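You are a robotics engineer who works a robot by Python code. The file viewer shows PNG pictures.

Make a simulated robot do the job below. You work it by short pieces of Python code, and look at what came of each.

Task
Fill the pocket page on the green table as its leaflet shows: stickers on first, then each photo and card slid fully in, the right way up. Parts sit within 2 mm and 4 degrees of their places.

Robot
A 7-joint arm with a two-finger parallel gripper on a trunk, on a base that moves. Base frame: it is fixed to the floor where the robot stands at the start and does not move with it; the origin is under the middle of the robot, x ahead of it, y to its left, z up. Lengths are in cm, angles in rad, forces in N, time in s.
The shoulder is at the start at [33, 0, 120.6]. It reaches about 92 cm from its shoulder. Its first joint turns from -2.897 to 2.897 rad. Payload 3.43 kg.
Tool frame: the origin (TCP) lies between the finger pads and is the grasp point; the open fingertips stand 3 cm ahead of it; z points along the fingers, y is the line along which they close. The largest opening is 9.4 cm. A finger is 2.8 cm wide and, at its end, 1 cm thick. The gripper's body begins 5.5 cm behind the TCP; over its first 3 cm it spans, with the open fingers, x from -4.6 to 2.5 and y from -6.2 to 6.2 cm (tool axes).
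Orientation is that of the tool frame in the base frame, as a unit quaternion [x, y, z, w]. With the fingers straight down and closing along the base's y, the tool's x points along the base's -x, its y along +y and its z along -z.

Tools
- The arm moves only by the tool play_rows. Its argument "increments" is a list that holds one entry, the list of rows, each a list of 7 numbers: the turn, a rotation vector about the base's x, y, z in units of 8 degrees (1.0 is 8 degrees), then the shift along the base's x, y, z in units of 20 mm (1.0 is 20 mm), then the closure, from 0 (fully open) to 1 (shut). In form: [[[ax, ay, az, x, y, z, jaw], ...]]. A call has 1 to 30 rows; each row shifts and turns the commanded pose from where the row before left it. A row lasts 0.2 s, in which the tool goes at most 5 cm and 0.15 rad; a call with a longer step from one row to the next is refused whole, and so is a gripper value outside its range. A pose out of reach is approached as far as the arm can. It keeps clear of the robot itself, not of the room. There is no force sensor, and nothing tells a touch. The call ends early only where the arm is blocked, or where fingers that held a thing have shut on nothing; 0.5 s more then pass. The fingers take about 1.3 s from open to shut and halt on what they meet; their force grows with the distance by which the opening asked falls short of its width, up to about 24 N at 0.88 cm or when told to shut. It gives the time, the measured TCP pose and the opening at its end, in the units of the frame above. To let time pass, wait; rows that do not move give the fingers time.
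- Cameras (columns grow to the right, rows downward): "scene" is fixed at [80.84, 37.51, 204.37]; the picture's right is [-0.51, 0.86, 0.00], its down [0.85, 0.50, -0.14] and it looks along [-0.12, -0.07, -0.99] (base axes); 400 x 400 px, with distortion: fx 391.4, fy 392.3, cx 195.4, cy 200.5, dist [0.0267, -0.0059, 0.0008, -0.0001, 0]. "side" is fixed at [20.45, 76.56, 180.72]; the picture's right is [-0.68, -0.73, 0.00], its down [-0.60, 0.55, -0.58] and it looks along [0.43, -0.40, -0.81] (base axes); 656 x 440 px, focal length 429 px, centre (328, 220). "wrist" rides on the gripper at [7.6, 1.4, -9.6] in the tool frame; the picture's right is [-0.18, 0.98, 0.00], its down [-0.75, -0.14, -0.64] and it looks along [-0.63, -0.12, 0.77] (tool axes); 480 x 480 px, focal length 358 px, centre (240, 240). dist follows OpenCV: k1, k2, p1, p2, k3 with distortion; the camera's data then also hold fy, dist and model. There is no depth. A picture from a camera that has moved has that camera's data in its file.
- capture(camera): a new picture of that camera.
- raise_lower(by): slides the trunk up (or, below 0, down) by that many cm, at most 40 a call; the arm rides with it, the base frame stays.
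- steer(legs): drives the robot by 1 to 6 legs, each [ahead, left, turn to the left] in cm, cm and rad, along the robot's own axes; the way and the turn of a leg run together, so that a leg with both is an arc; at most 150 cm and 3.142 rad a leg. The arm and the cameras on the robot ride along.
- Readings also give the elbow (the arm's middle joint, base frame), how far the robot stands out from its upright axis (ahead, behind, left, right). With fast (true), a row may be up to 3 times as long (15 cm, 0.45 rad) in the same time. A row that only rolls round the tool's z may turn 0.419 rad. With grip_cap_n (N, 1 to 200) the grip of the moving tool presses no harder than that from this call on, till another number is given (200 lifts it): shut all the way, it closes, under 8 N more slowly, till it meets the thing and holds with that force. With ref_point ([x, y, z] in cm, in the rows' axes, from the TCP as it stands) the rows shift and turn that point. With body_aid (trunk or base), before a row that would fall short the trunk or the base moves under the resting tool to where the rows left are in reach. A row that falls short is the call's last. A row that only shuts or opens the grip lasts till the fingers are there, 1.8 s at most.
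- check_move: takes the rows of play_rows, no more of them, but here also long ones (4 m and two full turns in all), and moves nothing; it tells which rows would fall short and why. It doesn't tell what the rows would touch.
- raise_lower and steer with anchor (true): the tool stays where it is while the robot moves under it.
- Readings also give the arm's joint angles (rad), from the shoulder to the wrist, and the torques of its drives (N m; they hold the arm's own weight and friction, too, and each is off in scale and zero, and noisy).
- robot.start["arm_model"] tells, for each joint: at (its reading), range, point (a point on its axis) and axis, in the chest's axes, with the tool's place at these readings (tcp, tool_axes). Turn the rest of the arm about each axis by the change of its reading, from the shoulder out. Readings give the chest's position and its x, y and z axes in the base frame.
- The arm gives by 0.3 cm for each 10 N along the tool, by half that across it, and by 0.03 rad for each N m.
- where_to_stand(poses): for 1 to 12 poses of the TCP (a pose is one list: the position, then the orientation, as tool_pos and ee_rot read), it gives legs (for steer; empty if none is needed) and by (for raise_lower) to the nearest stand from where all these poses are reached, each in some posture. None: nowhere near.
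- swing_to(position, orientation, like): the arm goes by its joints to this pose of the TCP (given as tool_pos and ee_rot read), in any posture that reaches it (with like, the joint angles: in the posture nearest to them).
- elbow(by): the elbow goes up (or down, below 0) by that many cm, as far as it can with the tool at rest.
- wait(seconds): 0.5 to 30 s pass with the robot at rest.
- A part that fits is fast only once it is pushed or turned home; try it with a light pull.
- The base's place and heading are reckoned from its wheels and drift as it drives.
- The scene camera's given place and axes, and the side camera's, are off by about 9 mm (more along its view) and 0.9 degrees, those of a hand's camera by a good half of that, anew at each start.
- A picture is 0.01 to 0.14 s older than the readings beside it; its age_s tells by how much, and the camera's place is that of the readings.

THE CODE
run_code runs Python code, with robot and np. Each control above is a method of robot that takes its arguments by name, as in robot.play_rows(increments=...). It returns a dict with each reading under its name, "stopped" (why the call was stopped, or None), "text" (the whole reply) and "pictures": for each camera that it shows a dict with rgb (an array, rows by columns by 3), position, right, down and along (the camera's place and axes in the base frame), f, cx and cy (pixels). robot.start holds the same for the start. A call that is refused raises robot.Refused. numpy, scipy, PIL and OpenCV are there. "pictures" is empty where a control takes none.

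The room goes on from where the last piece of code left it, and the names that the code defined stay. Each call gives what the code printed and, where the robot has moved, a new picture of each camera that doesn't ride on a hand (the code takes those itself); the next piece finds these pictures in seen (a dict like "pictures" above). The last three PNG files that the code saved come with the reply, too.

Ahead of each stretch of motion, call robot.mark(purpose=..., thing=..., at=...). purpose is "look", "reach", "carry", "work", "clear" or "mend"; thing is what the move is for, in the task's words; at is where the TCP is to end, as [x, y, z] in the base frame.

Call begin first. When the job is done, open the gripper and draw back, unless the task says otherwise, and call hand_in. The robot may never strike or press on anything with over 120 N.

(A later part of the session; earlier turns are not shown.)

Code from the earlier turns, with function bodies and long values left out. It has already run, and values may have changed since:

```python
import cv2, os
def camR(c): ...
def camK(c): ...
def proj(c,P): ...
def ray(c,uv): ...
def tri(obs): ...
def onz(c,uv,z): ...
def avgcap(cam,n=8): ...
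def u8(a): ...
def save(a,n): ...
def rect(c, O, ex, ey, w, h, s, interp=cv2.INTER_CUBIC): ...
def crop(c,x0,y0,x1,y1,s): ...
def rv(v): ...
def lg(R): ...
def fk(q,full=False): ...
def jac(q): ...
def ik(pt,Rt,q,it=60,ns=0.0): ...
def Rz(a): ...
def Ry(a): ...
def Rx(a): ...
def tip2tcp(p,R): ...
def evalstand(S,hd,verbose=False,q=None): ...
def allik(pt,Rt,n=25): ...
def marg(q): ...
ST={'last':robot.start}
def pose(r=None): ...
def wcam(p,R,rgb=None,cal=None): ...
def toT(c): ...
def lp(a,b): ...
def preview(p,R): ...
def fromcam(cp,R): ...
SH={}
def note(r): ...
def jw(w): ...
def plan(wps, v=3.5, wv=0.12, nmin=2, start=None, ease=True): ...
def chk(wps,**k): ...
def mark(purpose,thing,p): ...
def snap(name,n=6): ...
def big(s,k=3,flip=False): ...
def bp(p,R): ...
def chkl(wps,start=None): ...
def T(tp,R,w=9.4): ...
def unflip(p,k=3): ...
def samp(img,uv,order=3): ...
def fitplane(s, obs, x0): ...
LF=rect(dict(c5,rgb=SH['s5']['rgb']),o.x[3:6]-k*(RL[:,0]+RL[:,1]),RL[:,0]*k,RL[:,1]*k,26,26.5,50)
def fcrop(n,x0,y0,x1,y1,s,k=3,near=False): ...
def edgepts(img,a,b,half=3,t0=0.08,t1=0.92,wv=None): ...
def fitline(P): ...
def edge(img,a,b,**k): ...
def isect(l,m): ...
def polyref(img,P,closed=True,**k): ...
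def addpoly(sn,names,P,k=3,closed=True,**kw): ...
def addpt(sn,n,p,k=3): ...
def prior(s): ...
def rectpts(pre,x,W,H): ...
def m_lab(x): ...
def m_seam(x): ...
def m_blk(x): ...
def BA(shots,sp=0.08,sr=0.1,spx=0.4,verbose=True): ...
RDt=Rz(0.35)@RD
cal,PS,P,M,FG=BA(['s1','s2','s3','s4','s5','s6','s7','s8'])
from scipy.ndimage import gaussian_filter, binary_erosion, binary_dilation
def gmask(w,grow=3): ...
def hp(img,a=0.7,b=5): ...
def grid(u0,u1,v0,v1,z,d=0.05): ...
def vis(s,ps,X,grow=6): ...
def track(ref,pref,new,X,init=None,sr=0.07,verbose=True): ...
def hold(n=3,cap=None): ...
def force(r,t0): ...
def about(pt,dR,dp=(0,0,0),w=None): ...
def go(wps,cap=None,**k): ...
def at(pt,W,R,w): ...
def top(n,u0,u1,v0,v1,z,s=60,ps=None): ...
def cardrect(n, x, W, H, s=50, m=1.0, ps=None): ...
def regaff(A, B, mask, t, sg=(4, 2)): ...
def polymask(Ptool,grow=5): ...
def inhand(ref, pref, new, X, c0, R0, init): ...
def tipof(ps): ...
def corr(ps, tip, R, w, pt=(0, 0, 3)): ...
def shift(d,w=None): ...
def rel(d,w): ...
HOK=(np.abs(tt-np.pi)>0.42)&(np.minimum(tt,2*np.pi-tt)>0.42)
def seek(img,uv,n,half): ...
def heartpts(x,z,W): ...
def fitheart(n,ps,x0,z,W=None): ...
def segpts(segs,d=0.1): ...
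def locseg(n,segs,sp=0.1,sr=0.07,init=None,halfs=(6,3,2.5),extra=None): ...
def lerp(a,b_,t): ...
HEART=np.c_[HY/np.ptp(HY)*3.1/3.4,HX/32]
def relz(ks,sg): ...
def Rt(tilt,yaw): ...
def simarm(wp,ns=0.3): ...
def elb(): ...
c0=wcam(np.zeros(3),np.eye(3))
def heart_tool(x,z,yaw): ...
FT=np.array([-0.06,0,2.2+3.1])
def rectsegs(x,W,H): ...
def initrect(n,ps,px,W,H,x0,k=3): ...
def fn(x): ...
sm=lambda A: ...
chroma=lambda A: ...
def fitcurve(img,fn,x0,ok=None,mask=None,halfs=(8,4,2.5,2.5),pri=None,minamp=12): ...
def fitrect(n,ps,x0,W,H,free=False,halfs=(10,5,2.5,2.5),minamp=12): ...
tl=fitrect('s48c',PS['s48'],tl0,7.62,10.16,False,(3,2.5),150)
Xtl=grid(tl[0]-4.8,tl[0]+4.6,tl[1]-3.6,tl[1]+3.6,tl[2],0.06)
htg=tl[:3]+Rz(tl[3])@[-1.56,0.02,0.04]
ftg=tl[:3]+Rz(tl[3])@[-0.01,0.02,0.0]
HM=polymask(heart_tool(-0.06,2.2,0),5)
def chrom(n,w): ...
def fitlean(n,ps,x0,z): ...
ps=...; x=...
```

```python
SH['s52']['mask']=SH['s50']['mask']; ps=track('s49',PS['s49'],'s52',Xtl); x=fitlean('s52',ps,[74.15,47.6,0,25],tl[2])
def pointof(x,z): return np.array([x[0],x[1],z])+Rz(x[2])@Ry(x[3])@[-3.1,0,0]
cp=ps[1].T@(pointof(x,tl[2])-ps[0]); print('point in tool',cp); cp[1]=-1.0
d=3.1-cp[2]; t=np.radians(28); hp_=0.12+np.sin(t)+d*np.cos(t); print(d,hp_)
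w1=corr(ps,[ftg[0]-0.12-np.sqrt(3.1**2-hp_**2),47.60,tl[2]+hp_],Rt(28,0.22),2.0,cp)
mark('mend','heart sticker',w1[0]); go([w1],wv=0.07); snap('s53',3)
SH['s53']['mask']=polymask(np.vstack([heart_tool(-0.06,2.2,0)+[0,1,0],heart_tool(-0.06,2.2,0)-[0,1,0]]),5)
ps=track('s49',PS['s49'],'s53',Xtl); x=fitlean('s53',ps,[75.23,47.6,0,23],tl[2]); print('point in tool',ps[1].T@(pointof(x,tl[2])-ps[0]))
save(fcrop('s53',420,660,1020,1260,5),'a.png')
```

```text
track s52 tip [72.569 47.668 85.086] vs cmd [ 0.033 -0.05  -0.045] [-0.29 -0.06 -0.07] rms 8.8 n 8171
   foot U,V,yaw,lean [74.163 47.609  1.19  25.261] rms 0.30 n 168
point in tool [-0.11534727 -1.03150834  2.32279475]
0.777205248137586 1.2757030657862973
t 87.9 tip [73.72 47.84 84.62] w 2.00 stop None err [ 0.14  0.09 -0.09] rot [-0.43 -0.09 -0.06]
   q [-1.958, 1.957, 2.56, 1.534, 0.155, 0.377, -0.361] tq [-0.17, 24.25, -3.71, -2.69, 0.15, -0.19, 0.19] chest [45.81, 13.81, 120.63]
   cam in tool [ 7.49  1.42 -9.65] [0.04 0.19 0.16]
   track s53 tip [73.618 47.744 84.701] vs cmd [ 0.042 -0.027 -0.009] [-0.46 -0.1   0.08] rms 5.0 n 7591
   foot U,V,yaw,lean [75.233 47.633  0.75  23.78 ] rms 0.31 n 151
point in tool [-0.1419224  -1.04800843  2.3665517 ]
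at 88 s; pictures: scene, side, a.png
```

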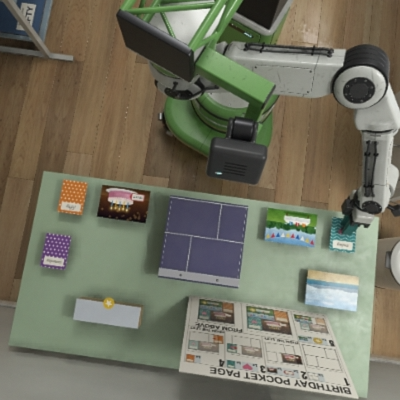

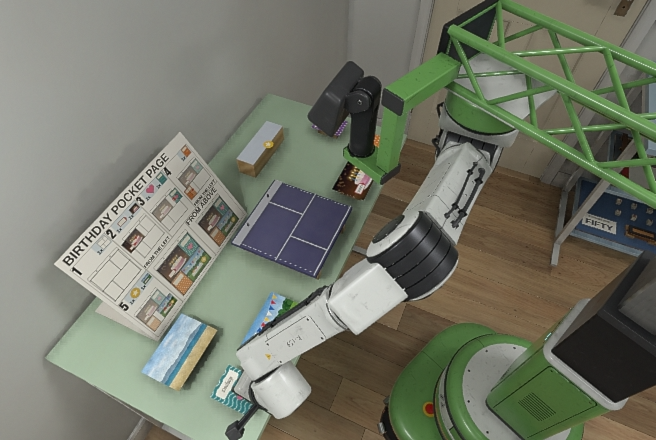

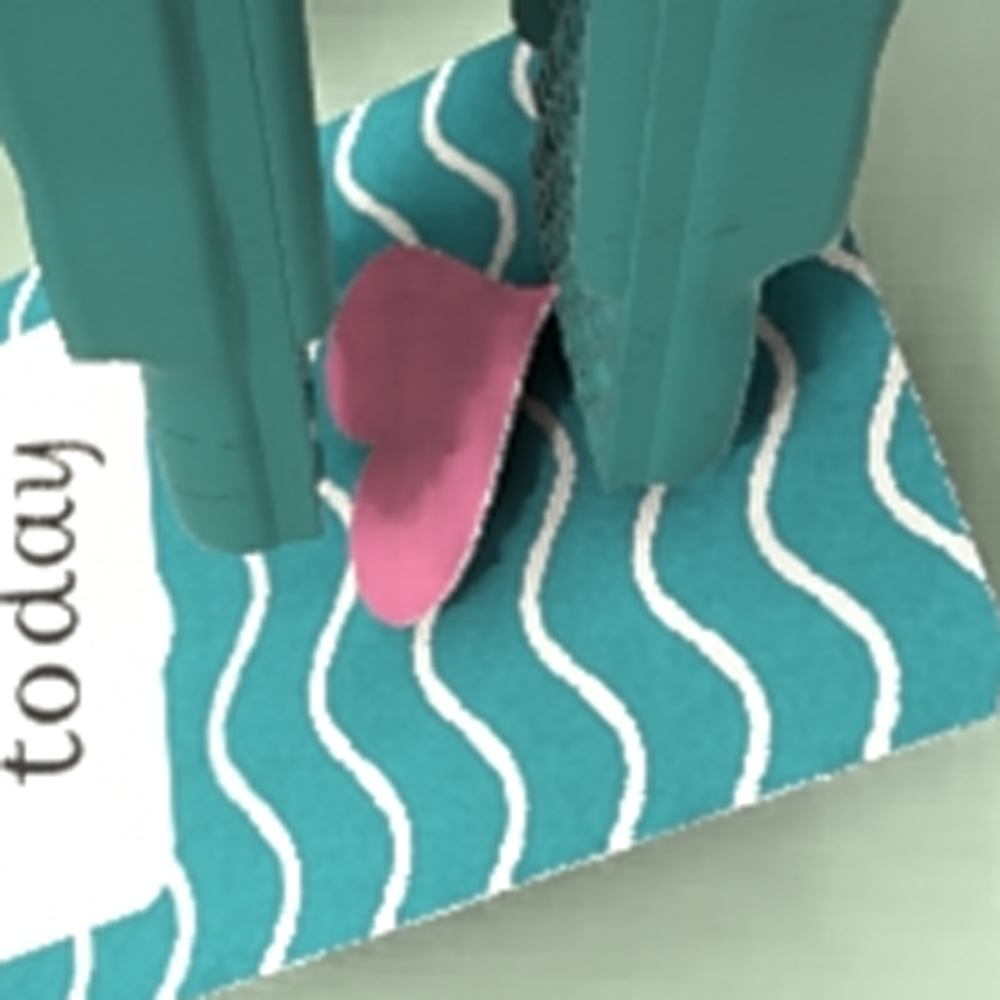

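```python
go([shift([0.10,0.02,0])],nmin=1); snap('s54',3); SH['s54']['mask']=SH['s53']['mask']; ps=track('s53',PS['s53'],'s54',Xtl); x=fitlean('s54',ps,[75.35,47.63,0,23],tl[2])
go([shift([-0.25,0,0])],nmin=1); snap('s55',3); SH['s55']['mask']=SH['s53']['mask']; ps=track('s53',PS['s53'],'s55',Xtl); x=fitlean('s55',ps,[75.25,47.63,0,21],tl[2]); print('point in tool',ps[1].T@(pointof(x,tl[2])-ps[0]))
save(np.hstack([fcrop('s54',480,660,960,1140,4),fcrop('s55',480,660,960,1140,4)]),'a.png')
```

```text
t 88.5 tip [73.81 47.91 84.61] w 2.00 stop None err [ 0.13  0.14 -0.1 ] rot [-0.39 -0.1  -0.21]
   q [-1.962, 1.953, 2.552, 1.536, 0.182, 0.375, -0.382] tq [-0.72, 25.48, -4.09, -3.14, 0.11, -0.21, 0.18] chest [45.82, 13.81, 120.6]
   cam in tool [ 7.39  1.53 -9.79] [0.09 0.2  0.06]
   track s54 tip [73.72  47.768 84.736] vs cmd [ 0.044 -0.023  0.026] [-0.39 -0.12  0.02] rms 2.4 n 8040
   foot U,V,yaw,lean [75.316 47.647  0.319 24.637] rms 0.42 n 154
t 89.3 tip [73.59 47.9  84.67] w 2.00 stop None err [ 0.16  0.13 -0.04] rot [-0.39 -0.1  -0.21]
   q [-1.981, 1.951, 2.534, 1.55, 0.225, 0.37, -0.412] tq [-0.76, 23.78, -3.9, -3.46, 0.24, -0.13, 0.13] chest [45.83, 13.81, 120.6]
   cam in tool [ 7.42  1.31 -9.59] [-0.01  0.16  0.12]
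   track s55 tip [73.5   47.75  84.702] vs cmd [ 0.074 -0.041 -0.008] [-0.41 -0.08 -0.01] rms 3.2 n 8394
   foot U,V,yaw,lean [75.105 47.636  0.551 24.12 ] rms 0.36 n 151
point in tool [-0.1366621  -1.04335763  2.35221542]
at 89 s; pictures: scene, side, a.png
```

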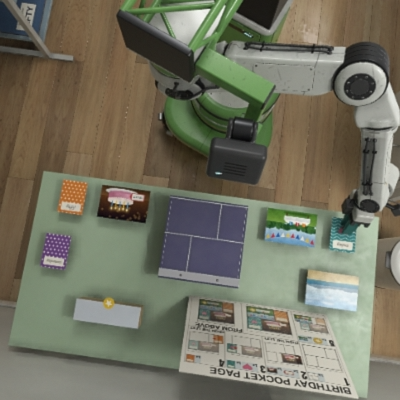

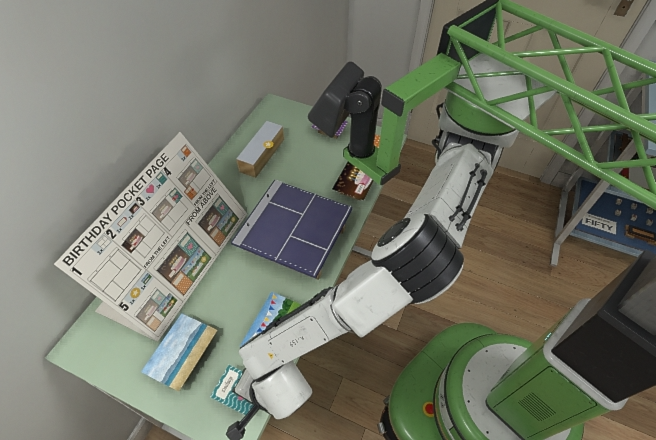

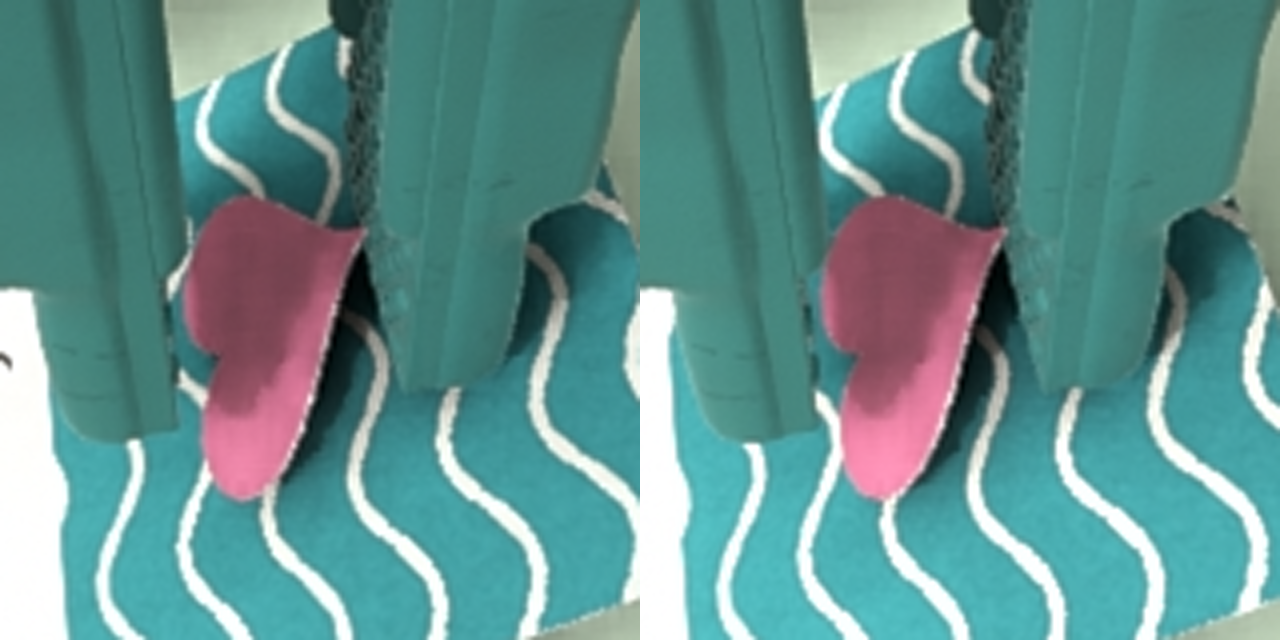

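```python
NE=[0,-1.0,3.1]; ps=PS['s55']; e0=ps[0]+ps[1]@NE; print(e0,e0[2]-tl[2],pointof(x,tl[2]))
vv=e0[1]+(47.625-pointof(x,tl[2])[1])
wp=[corr(ps,[72.22,vv,tl[2]+0.55],Rt(22,0.22),2.0,NE),corr(ps,[72.2,vv,tl[2]+0.48],Rt(11,0.22),2.0,NE),corr(ps,[72.2,vv,tl[2]+0.47],Rt(0,0.22),2.0,NE)]
simarm(wp); r=chk(wp,wv=0.06)
if 'every row' in r['text']:
    mark('mend','heart sticker',wp[-1][0]); go(wp,wv=0.06); print(elb()); snap('s56',4)
    SH['s56']['mask']=polymask([[a,b_,c_] for a in(-1.9,1.7) for b_ in(-1.1,2.3) for c_ in(2.6,3.6)],4)
    ps=track('s53',PS['s53'],'s56',Xtl); print(ps[0]+ps[1]@NE)
    save(fcrop('s56',360,660,1020,1260,5),'a.png')
```

```text
[72.66433135 47.74559333 84.14416278] 0.626741643027998 [72.27530326 47.60893048 84.78425543]
   sim [-2.25  1.74  2.15  1.71  1.32  0.61 -1.24] 0.0 elbow [ 40.  31. 125.] wrist [ 64.  48. 106.] J5end [ 66.  42. 107.]
   sim [-2.27  1.5   1.85  1.66  1.64  1.11 -1.36] 0.0 elbow [ 40.  31. 117.] wrist [ 69.  48. 107.] J5end [ 70.  41. 108.]
   sim [-2.17  1.48  1.83  1.57  1.68  1.32 -1.39] 0.0 elbow [ 44.  32. 116.] wrist [ 73.  48. 108.] J5end [ 74.  41. 108.]
11 rows: every row is in reach
t 91.9 tip [73.28 47.81 84.06] w 2.00 stop None err [ 0.15  0.   -0.03] rot [-0.02  0.02  0.05]
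   q [-1.824, 1.929, 2.525, 1.529, 0.969, 0.723, -1.211] tq [0.34, 25.64, -3.5, -3.06, 0.45, 0.0, 0.07] chest [45.83, 13.81, 120.56]
[ 55.   30.3 130.6]
   cam in tool [ 7.6   1.36 -9.5 ] [-0.    0.18 -0.02]
   track s56 tip [73.239 47.82  84.093] vs cmd [ 0.114  0.014 -0.002] [-0.01 -0.07  0.26] rms 6.7 n 7674
[72.23939545 47.8158321  83.9930323 ]
at 92 s; pictures: scene, side, a.png
```

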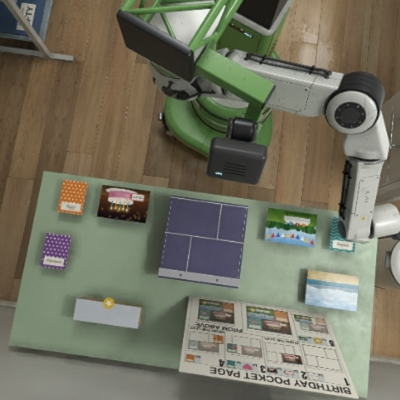

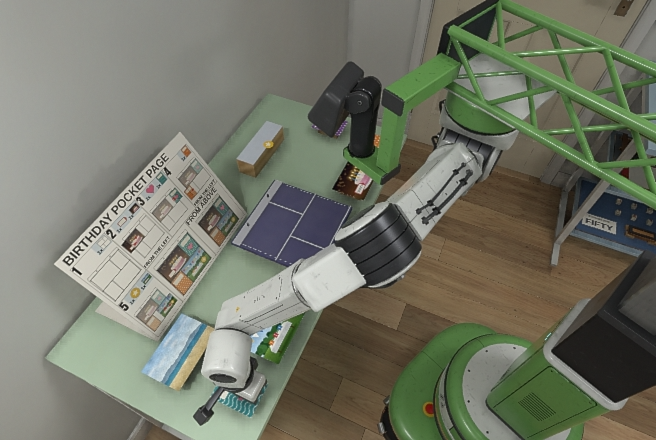

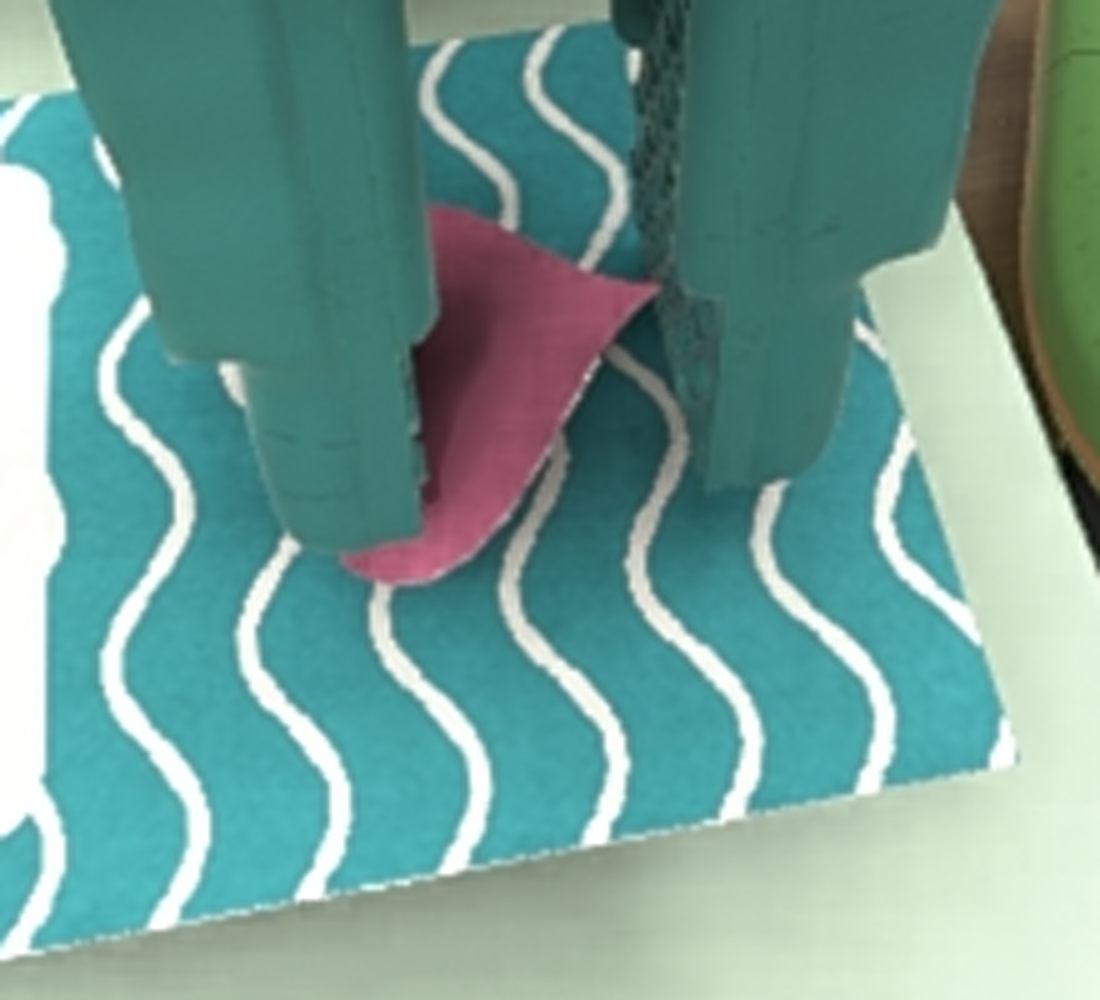

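```python
x=fitlean('s56',PS['s56'],[75.1,47.63,0,23],tl[2]); ps=PS['s56']; print('point',pointof(x,tl[2]),'in tool',ps[1].T@(pointof(x,tl[2])-ps[0]))
for k,px in(('s56',(120+657/5,220+288/5)),('s53',(140+556/5,220+287/5)),('s52',(140+553/5,220+291/5))):
    d=ray(c0,480-np.array(px))[0]
    print(k,[(c0['position']+d*(z-c0['position'][2])/d[2]).round(3) for z in(2.2,2.35,2.5)])
```

```text
foot U,V,yaw,lean [75.013 47.718 -1.482 25.976] rms 0.17 n 93
point [72.22691568 47.79012854 84.87522484] in tool [-0.02002673 -1.01269977  2.21766348]
s56 [array([-0.01 , -0.961,  2.2  ]), array([-0.107, -0.986,  2.35 ]), array([-0.204, -1.012,  2.5  ])]
s53 [array([-0.02 , -0.955,  2.2  ]), array([-0.118, -0.981,  2.35 ]), array([-0.215, -1.006,  2.5  ])]
s52 [array([ 0.012, -0.925,  2.2  ]), array([-0.085, -0.95 ,  2.35 ]), array([-0.182, -0.974,  2.5  ])]
at 92 s; pictures: none, as the robot has not moved
```

```python
def fitlean(n,ps,x0,z,pri=None):
    c=wcam(*ps)
    def fn(x):
        Pq=np.c_[HEART*3.41,np.zeros(len(HEART))]-[1.555,0,-0.04]
        a=proj(c,np.array([x[0],x[1],z])+Pq@(Rz(x[2])@Ry(x[3])).T); return a,np.roll(a,-1,0)
    x,e,k=fitcurve(chrom(n,[1,-1,0]),fn,x0,HOK,gmask(SH[n]['r']['gripper_width']+0.1,1),minamp=30,pri=pri); print('   foot U,V,yaw,lean',x.round(3),'rms %.2f n %d'%(e,k),'point',pointof(x,z).round(2),(ps[1].T@(pointof(x,z)-ps[0])).round(2)); return x
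fitlean('s56',PS['s56'],[75.1,47.63,0,23],tl[2],lambda x:[(x[3]-23.4)*0.3]*400)
tf=np.array(ST['last']['joint torques'])
go([shift([0,-0.07,-0.3])],nmin=3); print(force(ST['last'],tf)); snap('s57',4); SH['s57']['mask']=SH['s56']['mask']
ps=track('s56',PS['s56'],'s57',Xtl); print(ps[0]+ps[1]@NE); fitlean('s57',ps,[75.2,47.63,0,13],tl[2])
save(np.hstack([fcrop('s56',480,660,960,1140,4),fcrop('s57',480,660,960,1140,4)]),'a.png')
```

```text
foot U,V,yaw,lean [75.045 47.694 -0.109 23.417] rms 0.29 n 91 point [72.2  47.7  84.75] [-0.11 -1.04  2.34]
t 92.9 tip [73.17 47.86 83.94] w 2.05 stop None err [0.03 0.12 0.15] rot [ 0.11 -0.17  0.05]
   q [-1.866, 1.904, 2.466, 1.543, 1.051, 0.752, -1.257] tq [-0.57, 22.62, -3.72, -3.17, 0.51, 0.07, 0.16] chest [45.83, 13.8, 120.56]
(array([-0.2, -0.7,  3.5]), array([-2.8, -3.9, -4.3, -1.7,  1.3,  2.1,  1.8]))
   cam in tool [ 7.43  1.43 -9.54] [ 0.13 -0.11  0.02]
   track s57 tip [73.215 47.791 83.918] vs cmd [0.09  0.055 0.123] [ 0.05 -0.13  0.24] rms 2.4 n 9166
[72.21552952 47.7868337  83.81679504]
   foot U,V,yaw,lean [75.091 47.721 -0.724 19.946] rms 0.16 n 91 point [72.18 47.76 84.57] [-0.02 -1.04  2.34]
at 93 s; pictures: scene, side, a.png
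```

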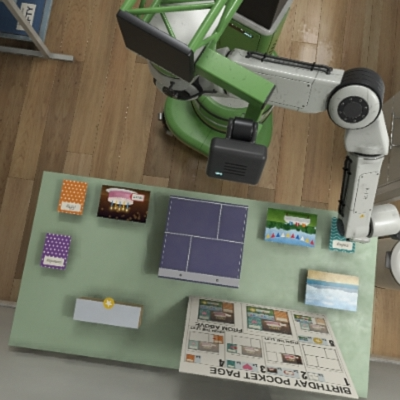

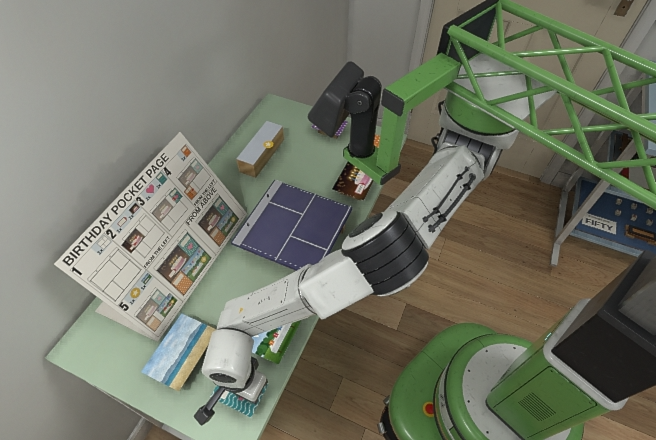

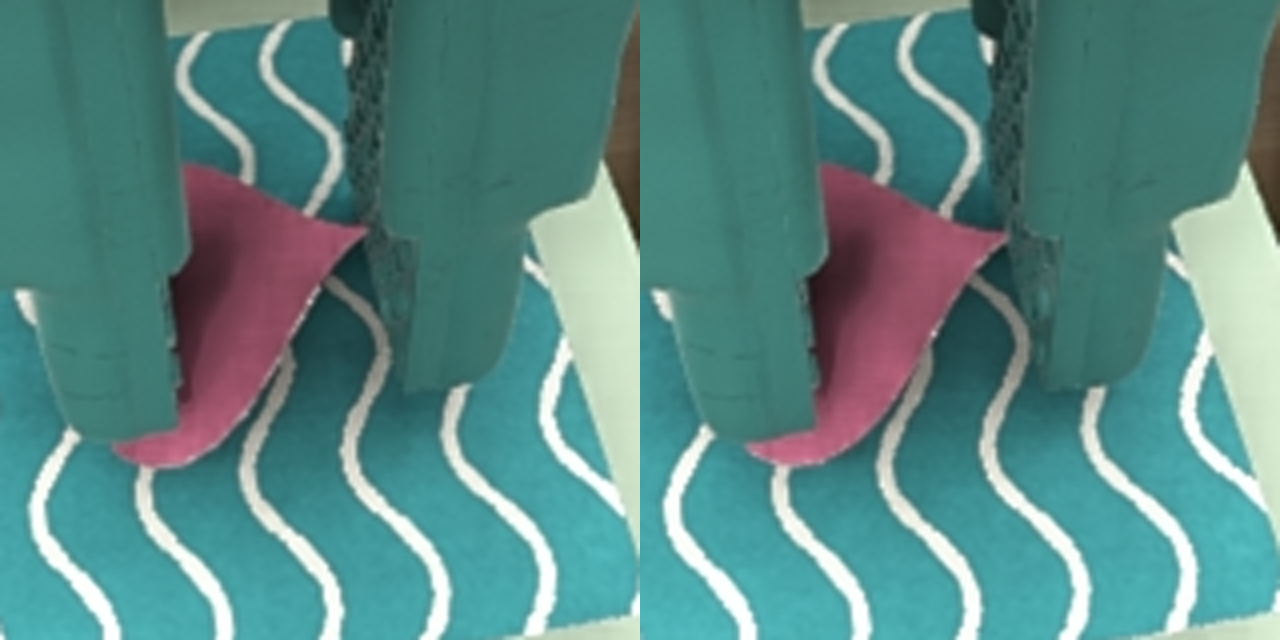

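```python
go([shift([0,0,0.22]),shift([0.27,-0.03,0.24])],nmin=3); snap('s58',4); SH['s58']['mask']=SH['s56']['mask']
ps=track('s56',PS['s56'],'s58',Xtl); print(ps[0]+ps[1]@NE); x=fitlean('s58',ps,[75.35,47.63,0,20],tl[2])
for ln in(19,20,21,22): fitlean('s58',ps,[75.35,47.63,0,20],tl[2],lambda x:[(x[3]-ln)*0.3]*400)
save(np.hstack([fcrop('s56',480,660,960,1140,4),fcrop('s58',480,660,960,1140,4)]),'a.png')
```

```text
t 93.8 tip [73.51 47.8  83.86] w 2.00 stop None err [ 0.12  0.1  -0.17] rot [-0.02  0.02 -0.05]
   q [-1.916, 1.864, 2.374, 1.548, 1.152, 0.819, -1.309] tq [-0.24, 24.5, -5.58, -3.0, 0.64, 0.14, 0.04] chest [45.83, 13.81, 120.58]
   cam in tool [ 7.42  1.47 -9.64] [ 0.01  0.06 -0.  ]
   track s58 tip [73.565 47.722 84.053] vs cmd [0.17  0.016 0.018] [ 0.01 -0.05  0.19] rms 3.2 n 8646
[72.56530794 47.71854592 83.95357145]
   foot U,V,yaw,lean [75.363 47.66  -0.404 24.798] rms 0.16 n 92 point [72.55 47.68 84.82] [-0.03 -1.02  2.24]
   foot U,V,yaw,lean [75.421 47.593  2.08  19.018] rms 0.32 n 88 point [72.49 47.49 84.53] [-0.23 -1.07  2.52]
   foot U,V,yaw,lean [75.412 47.607  1.725 20.018] rms 0.30 n 87 point [72.5  47.52 84.58] [-0.19 -1.07  2.47]
   foot U,V,yaw,lean [75.404 47.621  1.391 21.02 ] rms 0.31 n 88 point [72.51 47.55 84.63] [-0.16 -1.06  2.42]
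   foot U,V,yaw,lean [75.395 47.635  1.021 22.021] rms 0.30 n 89 point [72.52 47.58 84.68] [-0.13 -1.05  2.37]
at 94 s; pictures: scene, side, a.png
```

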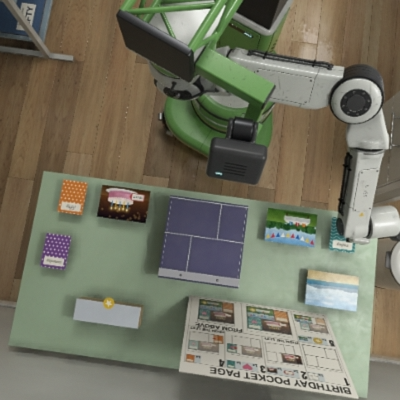

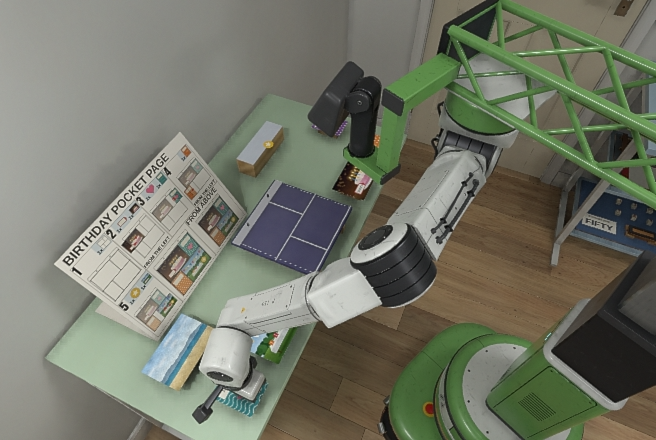

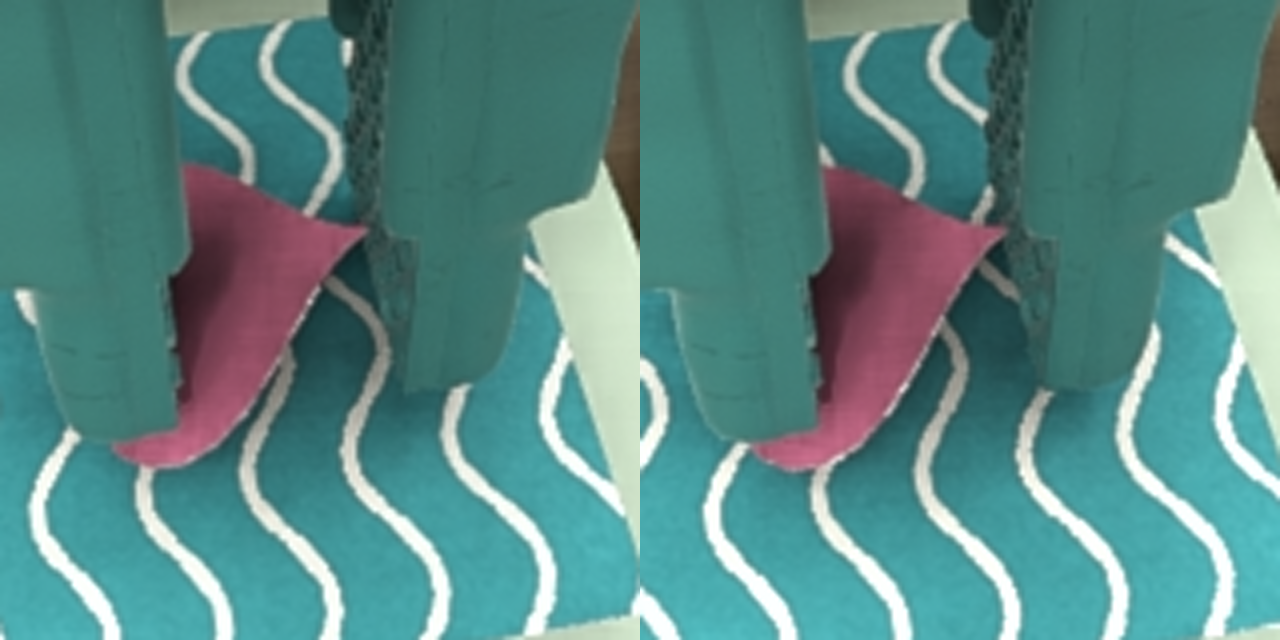

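```python
tf=np.array(ST['last']['joint torques'])
mark('work','heart sticker',tip2tcp([73.3,47.7,83.65],RDt))
go([shift([-0.04,0,-0.14]),shift([-0.04,0,-0.42])],v=0.15); print(force(ST['last'],tf)); snap('s59',4); SH['s59']['mask']=SH['s56']['mask']
ps=track('s56',PS['s56'],'s59',Xtl); print(ps[0]+ps[1]@NE); x=fitlean('s59',ps,[75.35,47.63,0,18],tl[2])
save(np.hstack([fcrop('s58',480,660,960,1140,4),fcrop('s59',480,660,960,1140,4)]),'a.png')
```

```text
t 95.1 tip [73.56 47.7  83.78] w 2.02 stop None err [ 0.2  -0.01  0.17] rot [ 0.11 -0.17 -0.05]
   q [-1.981, 1.801, 2.269, 1.555, 1.272, 0.897, -1.351] tq [-0.05, 21.22, -5.44, -2.1, 0.65, -0.16, 0.05] chest [45.98, 13.83, 120.62]
(array([-1.6, -0.6,  5.1]), array([-1.6, -2.4, -2.3,  1.4,  2.1,  1. ,  0.2]))
   cam in tool [ 7.61  1.21 -9.48] [ 0.07 -0.05  0.04]
   track s59 tip [73.422 47.771 83.836] vs cmd [0.067 0.065 0.221] [ 0.02 -0.16  0.18] rms 3.1 n 8714
[72.42213159 47.76838562 83.73400044]
   foot U,V,yaw,lean [75.35  47.664 -0.956 14.445] rms 0.16 n 86 point [72.35 47.71 84.29] [-0.05 -1.07  2.54]
at 95 s; pictures: scene, side, a.png
```

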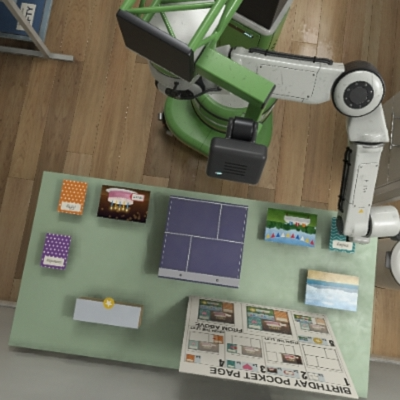

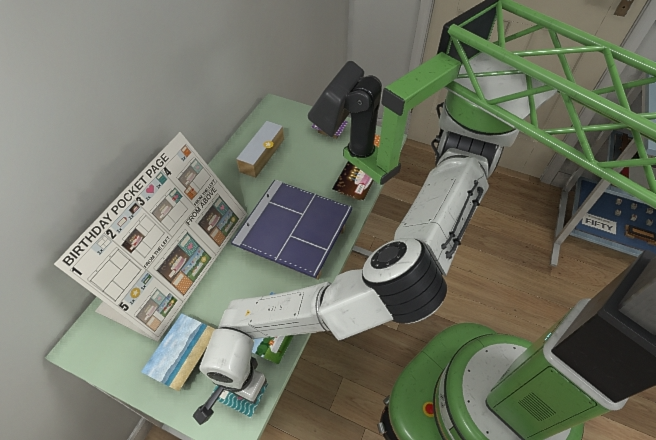

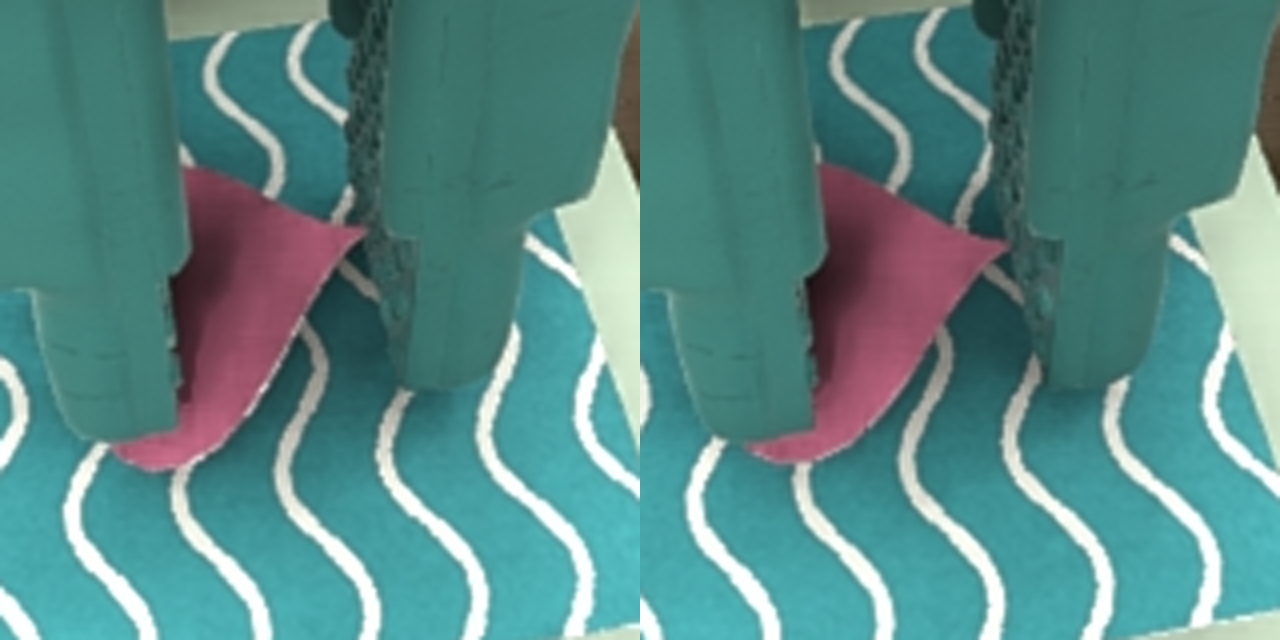

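```python
try: go([shift([-0.19,-0.02,-0.1],2.4)],nmin=1,cap=20)
except RuntimeError: pass
print(force(ST['last'],tf)); snap('s60',4); SH['s60']['mask']=SH['s56']['mask']
ps=track('s56',PS['s56'],'s60',Xtl); print(ps[0]+ps[1]@[0,-1.2,3.1]); x=fitlean('s60',ps,[75.35,47.63,0,3],tl[2])
save(np.hstack([fcrop('s59',480,660,960,1140,4),fcrop('s60',480,660,960,1140,4)]),'a.png')
```

```text
t 96.0 tip [73.31 47.86 83.61] w 2.38 stop None err [0.13 0.17 0.1 ] rot [ 0.11 -0.17 -0.05]
   q [-1.997, 1.787, 2.248, 1.557, 1.295, 0.913, -1.358] tq [-0.22, 22.1, -5.16, -1.27, 0.55, 0.06, 0.14] chest [45.98, 13.84, 120.6]
(array([-0.6,  0.7,  3.5]), array([-1.5, -0.9, -1.1,  3.7,  2.8,  0.3,  2. ]))
   cam in tool [ 7.57  1.46 -9.58] [0.05 0.01 0.07]
   track s60 tip [73.324 47.797 83.751] vs cmd [0.158 0.111 0.236] [ 0.01 -0.25  0.2 ] rms 2.9 n 8341
[72.12386334 47.79270174 83.64741454]
   foot U,V,yaw,lean [75.358 47.683 -1.311 10.481] rms 0.15 n 91 point [72.31 47.75 84.08] [-0.04 -1.01  2.67]
at 96 s; pictures: scene, side, a.png
```

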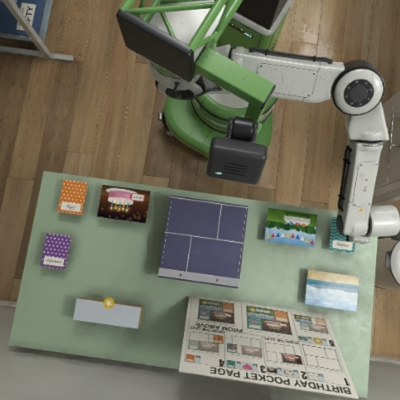

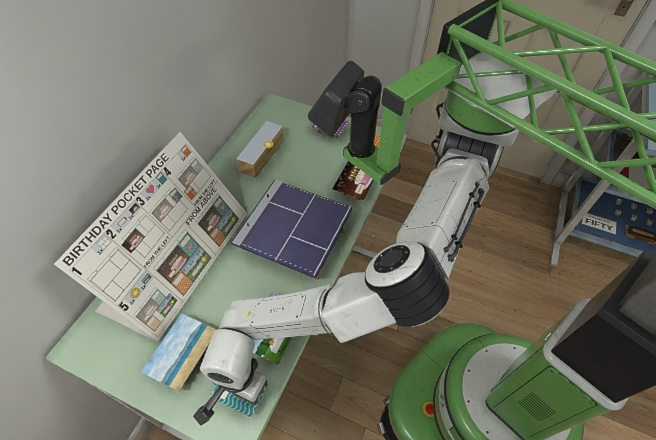

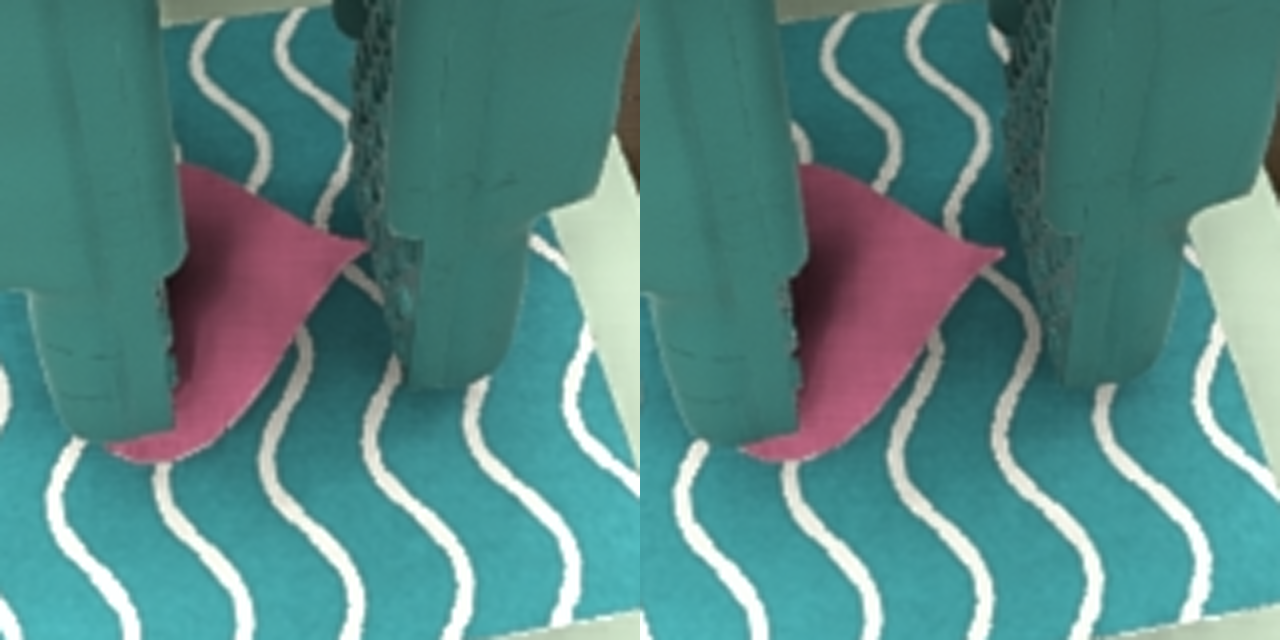

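```python
go([shift([0,-0.02,-0.4])],nmin=3)
print(force(ST['last'],tf)); snap('s61',4); SH['s61']['mask']=SH['s56']['mask']
ps=track('s56',PS['s56'],'s61',Xtl); print(ps[0]+ps[1]@[0,-1.2,3.1]); x=fitlean('s61',ps,[75.35,47.63,0,3],tl[2]); x=fitlean('s61',ps,[75.35,47.63,0,0],tl[2],lambda x:[x[3]*0.3]*400)
save(np.hstack([fcrop('s60',480,660,960,1140,4),fcrop('s61',480,660,960,1140,4)]),'a.png')
```

```text
t 96.7 tip [73.3  47.85 83.57] w 2.38 stop None err [0.12 0.17 0.46] rot [ 0.3  -0.46  0.05]
   q [-1.998, 1.787, 2.25, 1.56, 1.3, 0.906, -1.361] tq [-0.15, 17.57, -3.05, -1.03, 0.29, 0.04, 0.18] chest [45.97, 13.82, 120.62]
(array([-0.9, -0.5, 12.2]), array([-0.8, -2.1, -1.9,  1.9,  2.6,  1.2,  2.8]))
   cam in tool [ 7.55  1.36 -9.6 ] [ 0.09 -0.03  0.12]
   track s61 tip [73.318 47.797 83.71 ] vs cmd [0.152 0.131 0.595] [ 0.16 -0.4   0.17] rms 2.8 n 8339
[72.11816859 47.79362271 83.60271547]
   foot U,V,yaw,lean [75.356 47.686 -1.297 10.54 ] rms 0.16 n 91 point [72.31 47.75 84.08] [-0.04 -1.01  2.62]
   foot U,V,yaw,lean [75.341 47.545  2.572  0.013] rms 0.42 n 83 point [72.24 47.41 83.52] [-0.39 -1.08  3.18]
at 97 s; pictures: scene, side, a.png
```

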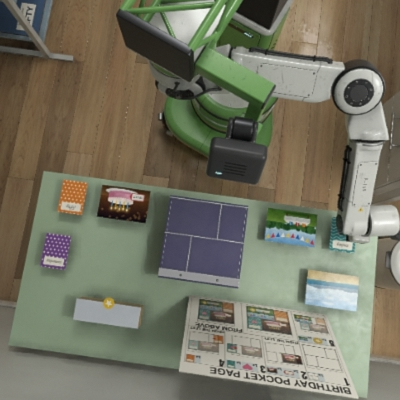

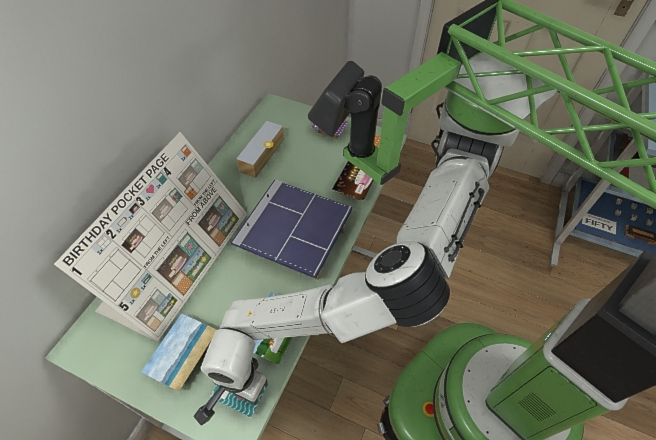

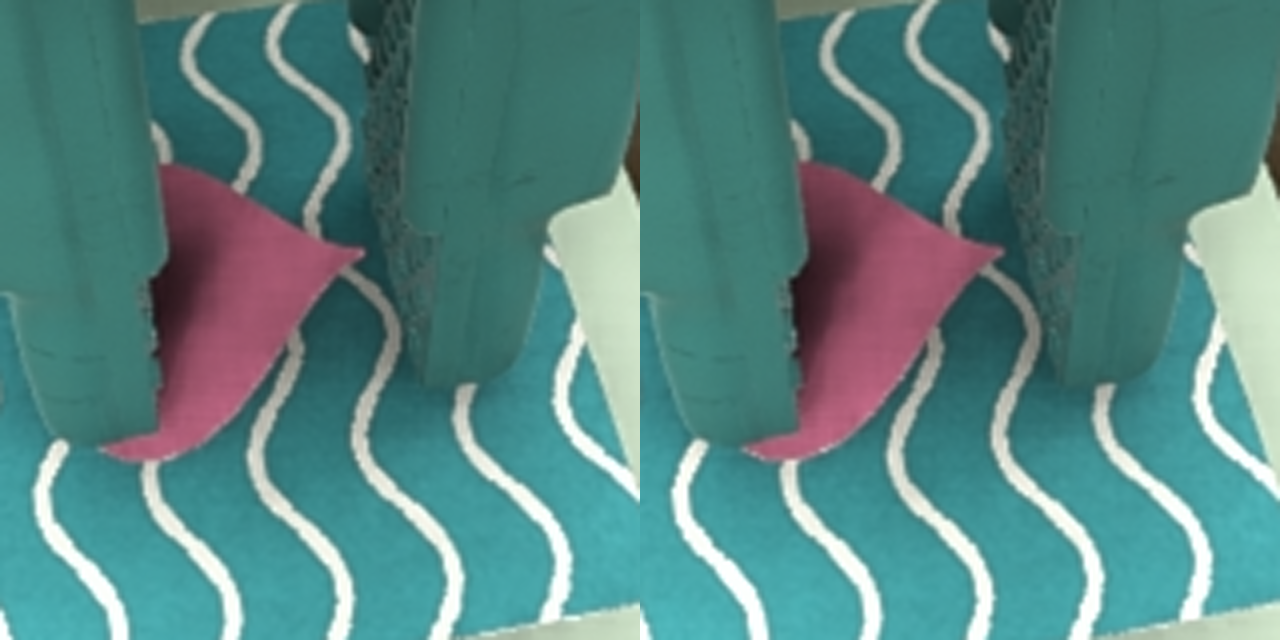

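```python
mark('mend','heart sticker',tip2tcp([73.3,47.7,84.0],RDt))
go([shift([0.05,0.05,0.9])],nmin=3)
print(force(ST['last'],tf)); snap('s62',4); SH['s62']['mask']=SH['s56']['mask']
ps=track('s56',PS['s56'],'s62',Xtl,sr=1); print(ps[0]+ps[1]@[0,-1.2,3.1]); x=fitlean('s62',ps,[75.35,47.63,0,8],tl[2]); x=fitlean('s62',ps,[75.35,47.63,0,0],tl[2],lambda x:[x[3]*0.3]*400)
save(np.hstack([fcrop('s61',480,660,960,1140,4),fcrop('s62',480,660,960,1140,4)]),'a.png')
```

```text
t 97.6 tip [73.45 47.71 84.04] w 2.38 stop None err [ 0.23 -0.01  0.03] rot [ 0.04 -0.07  0.11]
   q [-1.997, 1.794, 2.246, 1.562, 1.29, 0.915, -1.358] tq [0.0, 23.88, -5.93, -2.21, 0.56, 0.14, 0.21] chest [45.99, 13.85, 120.59]
(array([-0.3,  1. , -0. ]), array([-0.6, -0.8, -0.7,  1.3,  1.3,  0.3,  3.4]))
   cam in tool [ 7.62  1.36 -9.48] [0.01 0.07 0.18]
   track s62 tip [73.338 47.756 84.042] vs cmd [0.123 0.04  0.027] [-0.06 -0.19  0.13] rms 2.8 n 8646
[72.13814939 47.75356936 83.93925277]
   foot U,V,yaw,lean [75.373 47.662 -2.059  2.031] rms 0.18 n 99 point [72.28 47.77 83.63] [ 0.02 -1.06  3.41]
   foot U,V,yaw,lean [75.366 47.645 -1.253  0.032] rms 0.28 n 98 point [72.27 47.71 83.52] [-0.04 -1.07  3.52]
at 98 s; pictures: scene, side, a.png
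```

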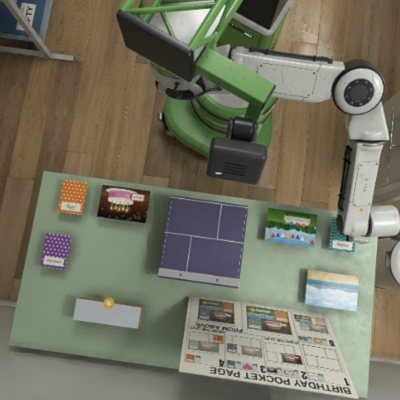

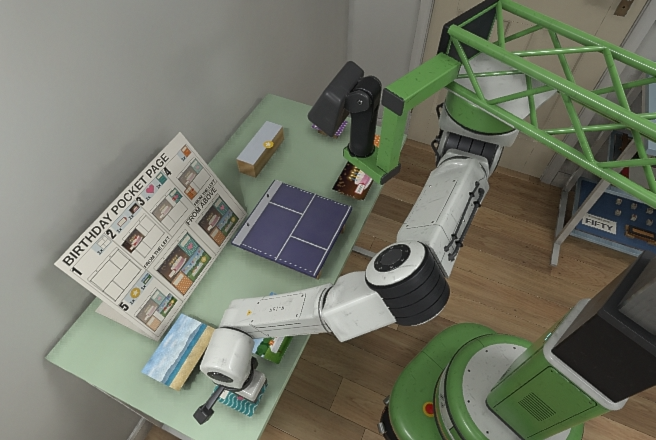

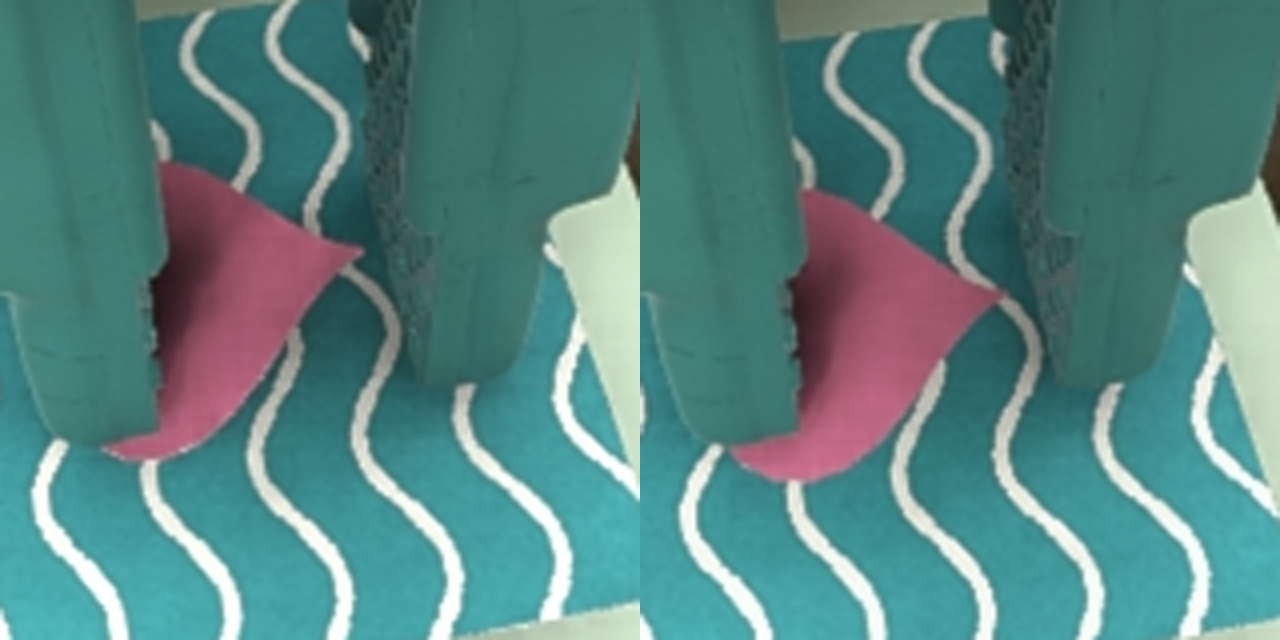

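```python
b=tipof(ST['cmd'])-tipof(PS['s62']); Rc_=ST['cmd'][1]   # rel() now takes table coordinates
mark('work','heart sticker',tip2tcp([74.1,47.68,83.6],RDt))
go([rel([74.1,47.68,84.05],0)],nmin=2,cap=10); tf=np.array(ST['last']['joint torques'])
go([rel([74.1,47.68,82.85],0)],v=0.3); print(force(ST['last'],tf)); snap('s63',3); HM2=polymask([[a,b_,3.05] for a in(-1.8,1.8) for b_ in(-1.9,1.6)]); SH['s63']['mask']=HM2; track('s56',PS['s56'],'s63',Xtl)
go([rel([74.1,47.68,84.0],0),rel([73.82,47.68,83.95],3.7)],v=0.6); snap('s64',4); SH['s64']['mask']=HM2; ps=track('s56',PS['s56'],'s64',Xtl)
SH['c']=dict(SH['s64'],rgb=chrom('s64',[1,-1,0])); hx=fitheart('c',ps,[htg[0],htg[1],0,3.4],htg[2]); print(htg); fitlean('s64',ps,[75.35,47.63,0,0],tl[2])
save(np.hstack([cardrect('s64',tl,7.6,10.2),LF[118:728,804:1284]]),'a.png')
```

```text
t 99.1 tip [74.21 47.6  83.93] w 0.02 stop None err [ 0.23 -0.04 -0.09] rot [-0.02  0.02  0.11]
   q [-1.979, 1.789, 2.244, 1.546, 1.286, 0.922, -1.361] tq [0.26, 23.93, -5.8, -2.55, 0.59, 0.17, 0.13] chest [45.99, 13.85, 120.6]
t 100.5 tip [74.13 47.72 83.51] w 0.02 stop None err [0.16 0.09 0.69] rot [-0.18  0.05 -0.05]
   q [-1.976, 1.778, 2.248, 1.534, 1.286, 0.922, -1.356] tq [0.79, 15.75, -2.88, -1.75, 0.44, -0.67, 0.13] chest [45.96, 13.79, 120.63]
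(array([-3.1, -3.6, 17. ]), array([-0.6, -1.7, -1.5, -0.3,  0.7,  0.8, -0. ]))
   cam in tool [ 7.6   1.45 -9.53] [-0.09  0.09  0.12]
   track s63 tip [74.105 47.711 83.623] vs cmd [0.128 0.072 0.799] [-0.19  0.    0.12] rms 4.6 n 8685
t 101.9 tip [73.91 47.61 83.96] w 3.71 stop None err [ 0.21 -0.03  0.04] rot [-0.02  0.02  0.05]
   q [-1.984, 1.791, 2.246, 1.55, 1.283, 0.922, -1.356] tq [-0.08, 23.7, -5.88, -2.31, 0.6, 0.12, 0.17] chest [45.99, 13.85, 120.6]
   cam in tool [ 7.62  1.34 -9.44] [-0.05 -0.01  0.09]
   track s64 tip [73.745 47.764 84.006] vs cmd [0.048 0.124 0.082] [-0.14 -0.04  0.13] rms 3.8 n 6848
   heart [73.839 47.671 -1.308  3.462] rms 0.28 n 174
[73.80420372 47.63085273 83.55742114]
   foot U,V,yaw,lean [75.416 47.664 -0.915  1.928] rms 0.59 n 174 point [72.32 47.71 83.62] [-0.05 -1.43  3.38]
at 102 s; pictures: scene, side, a.png
```

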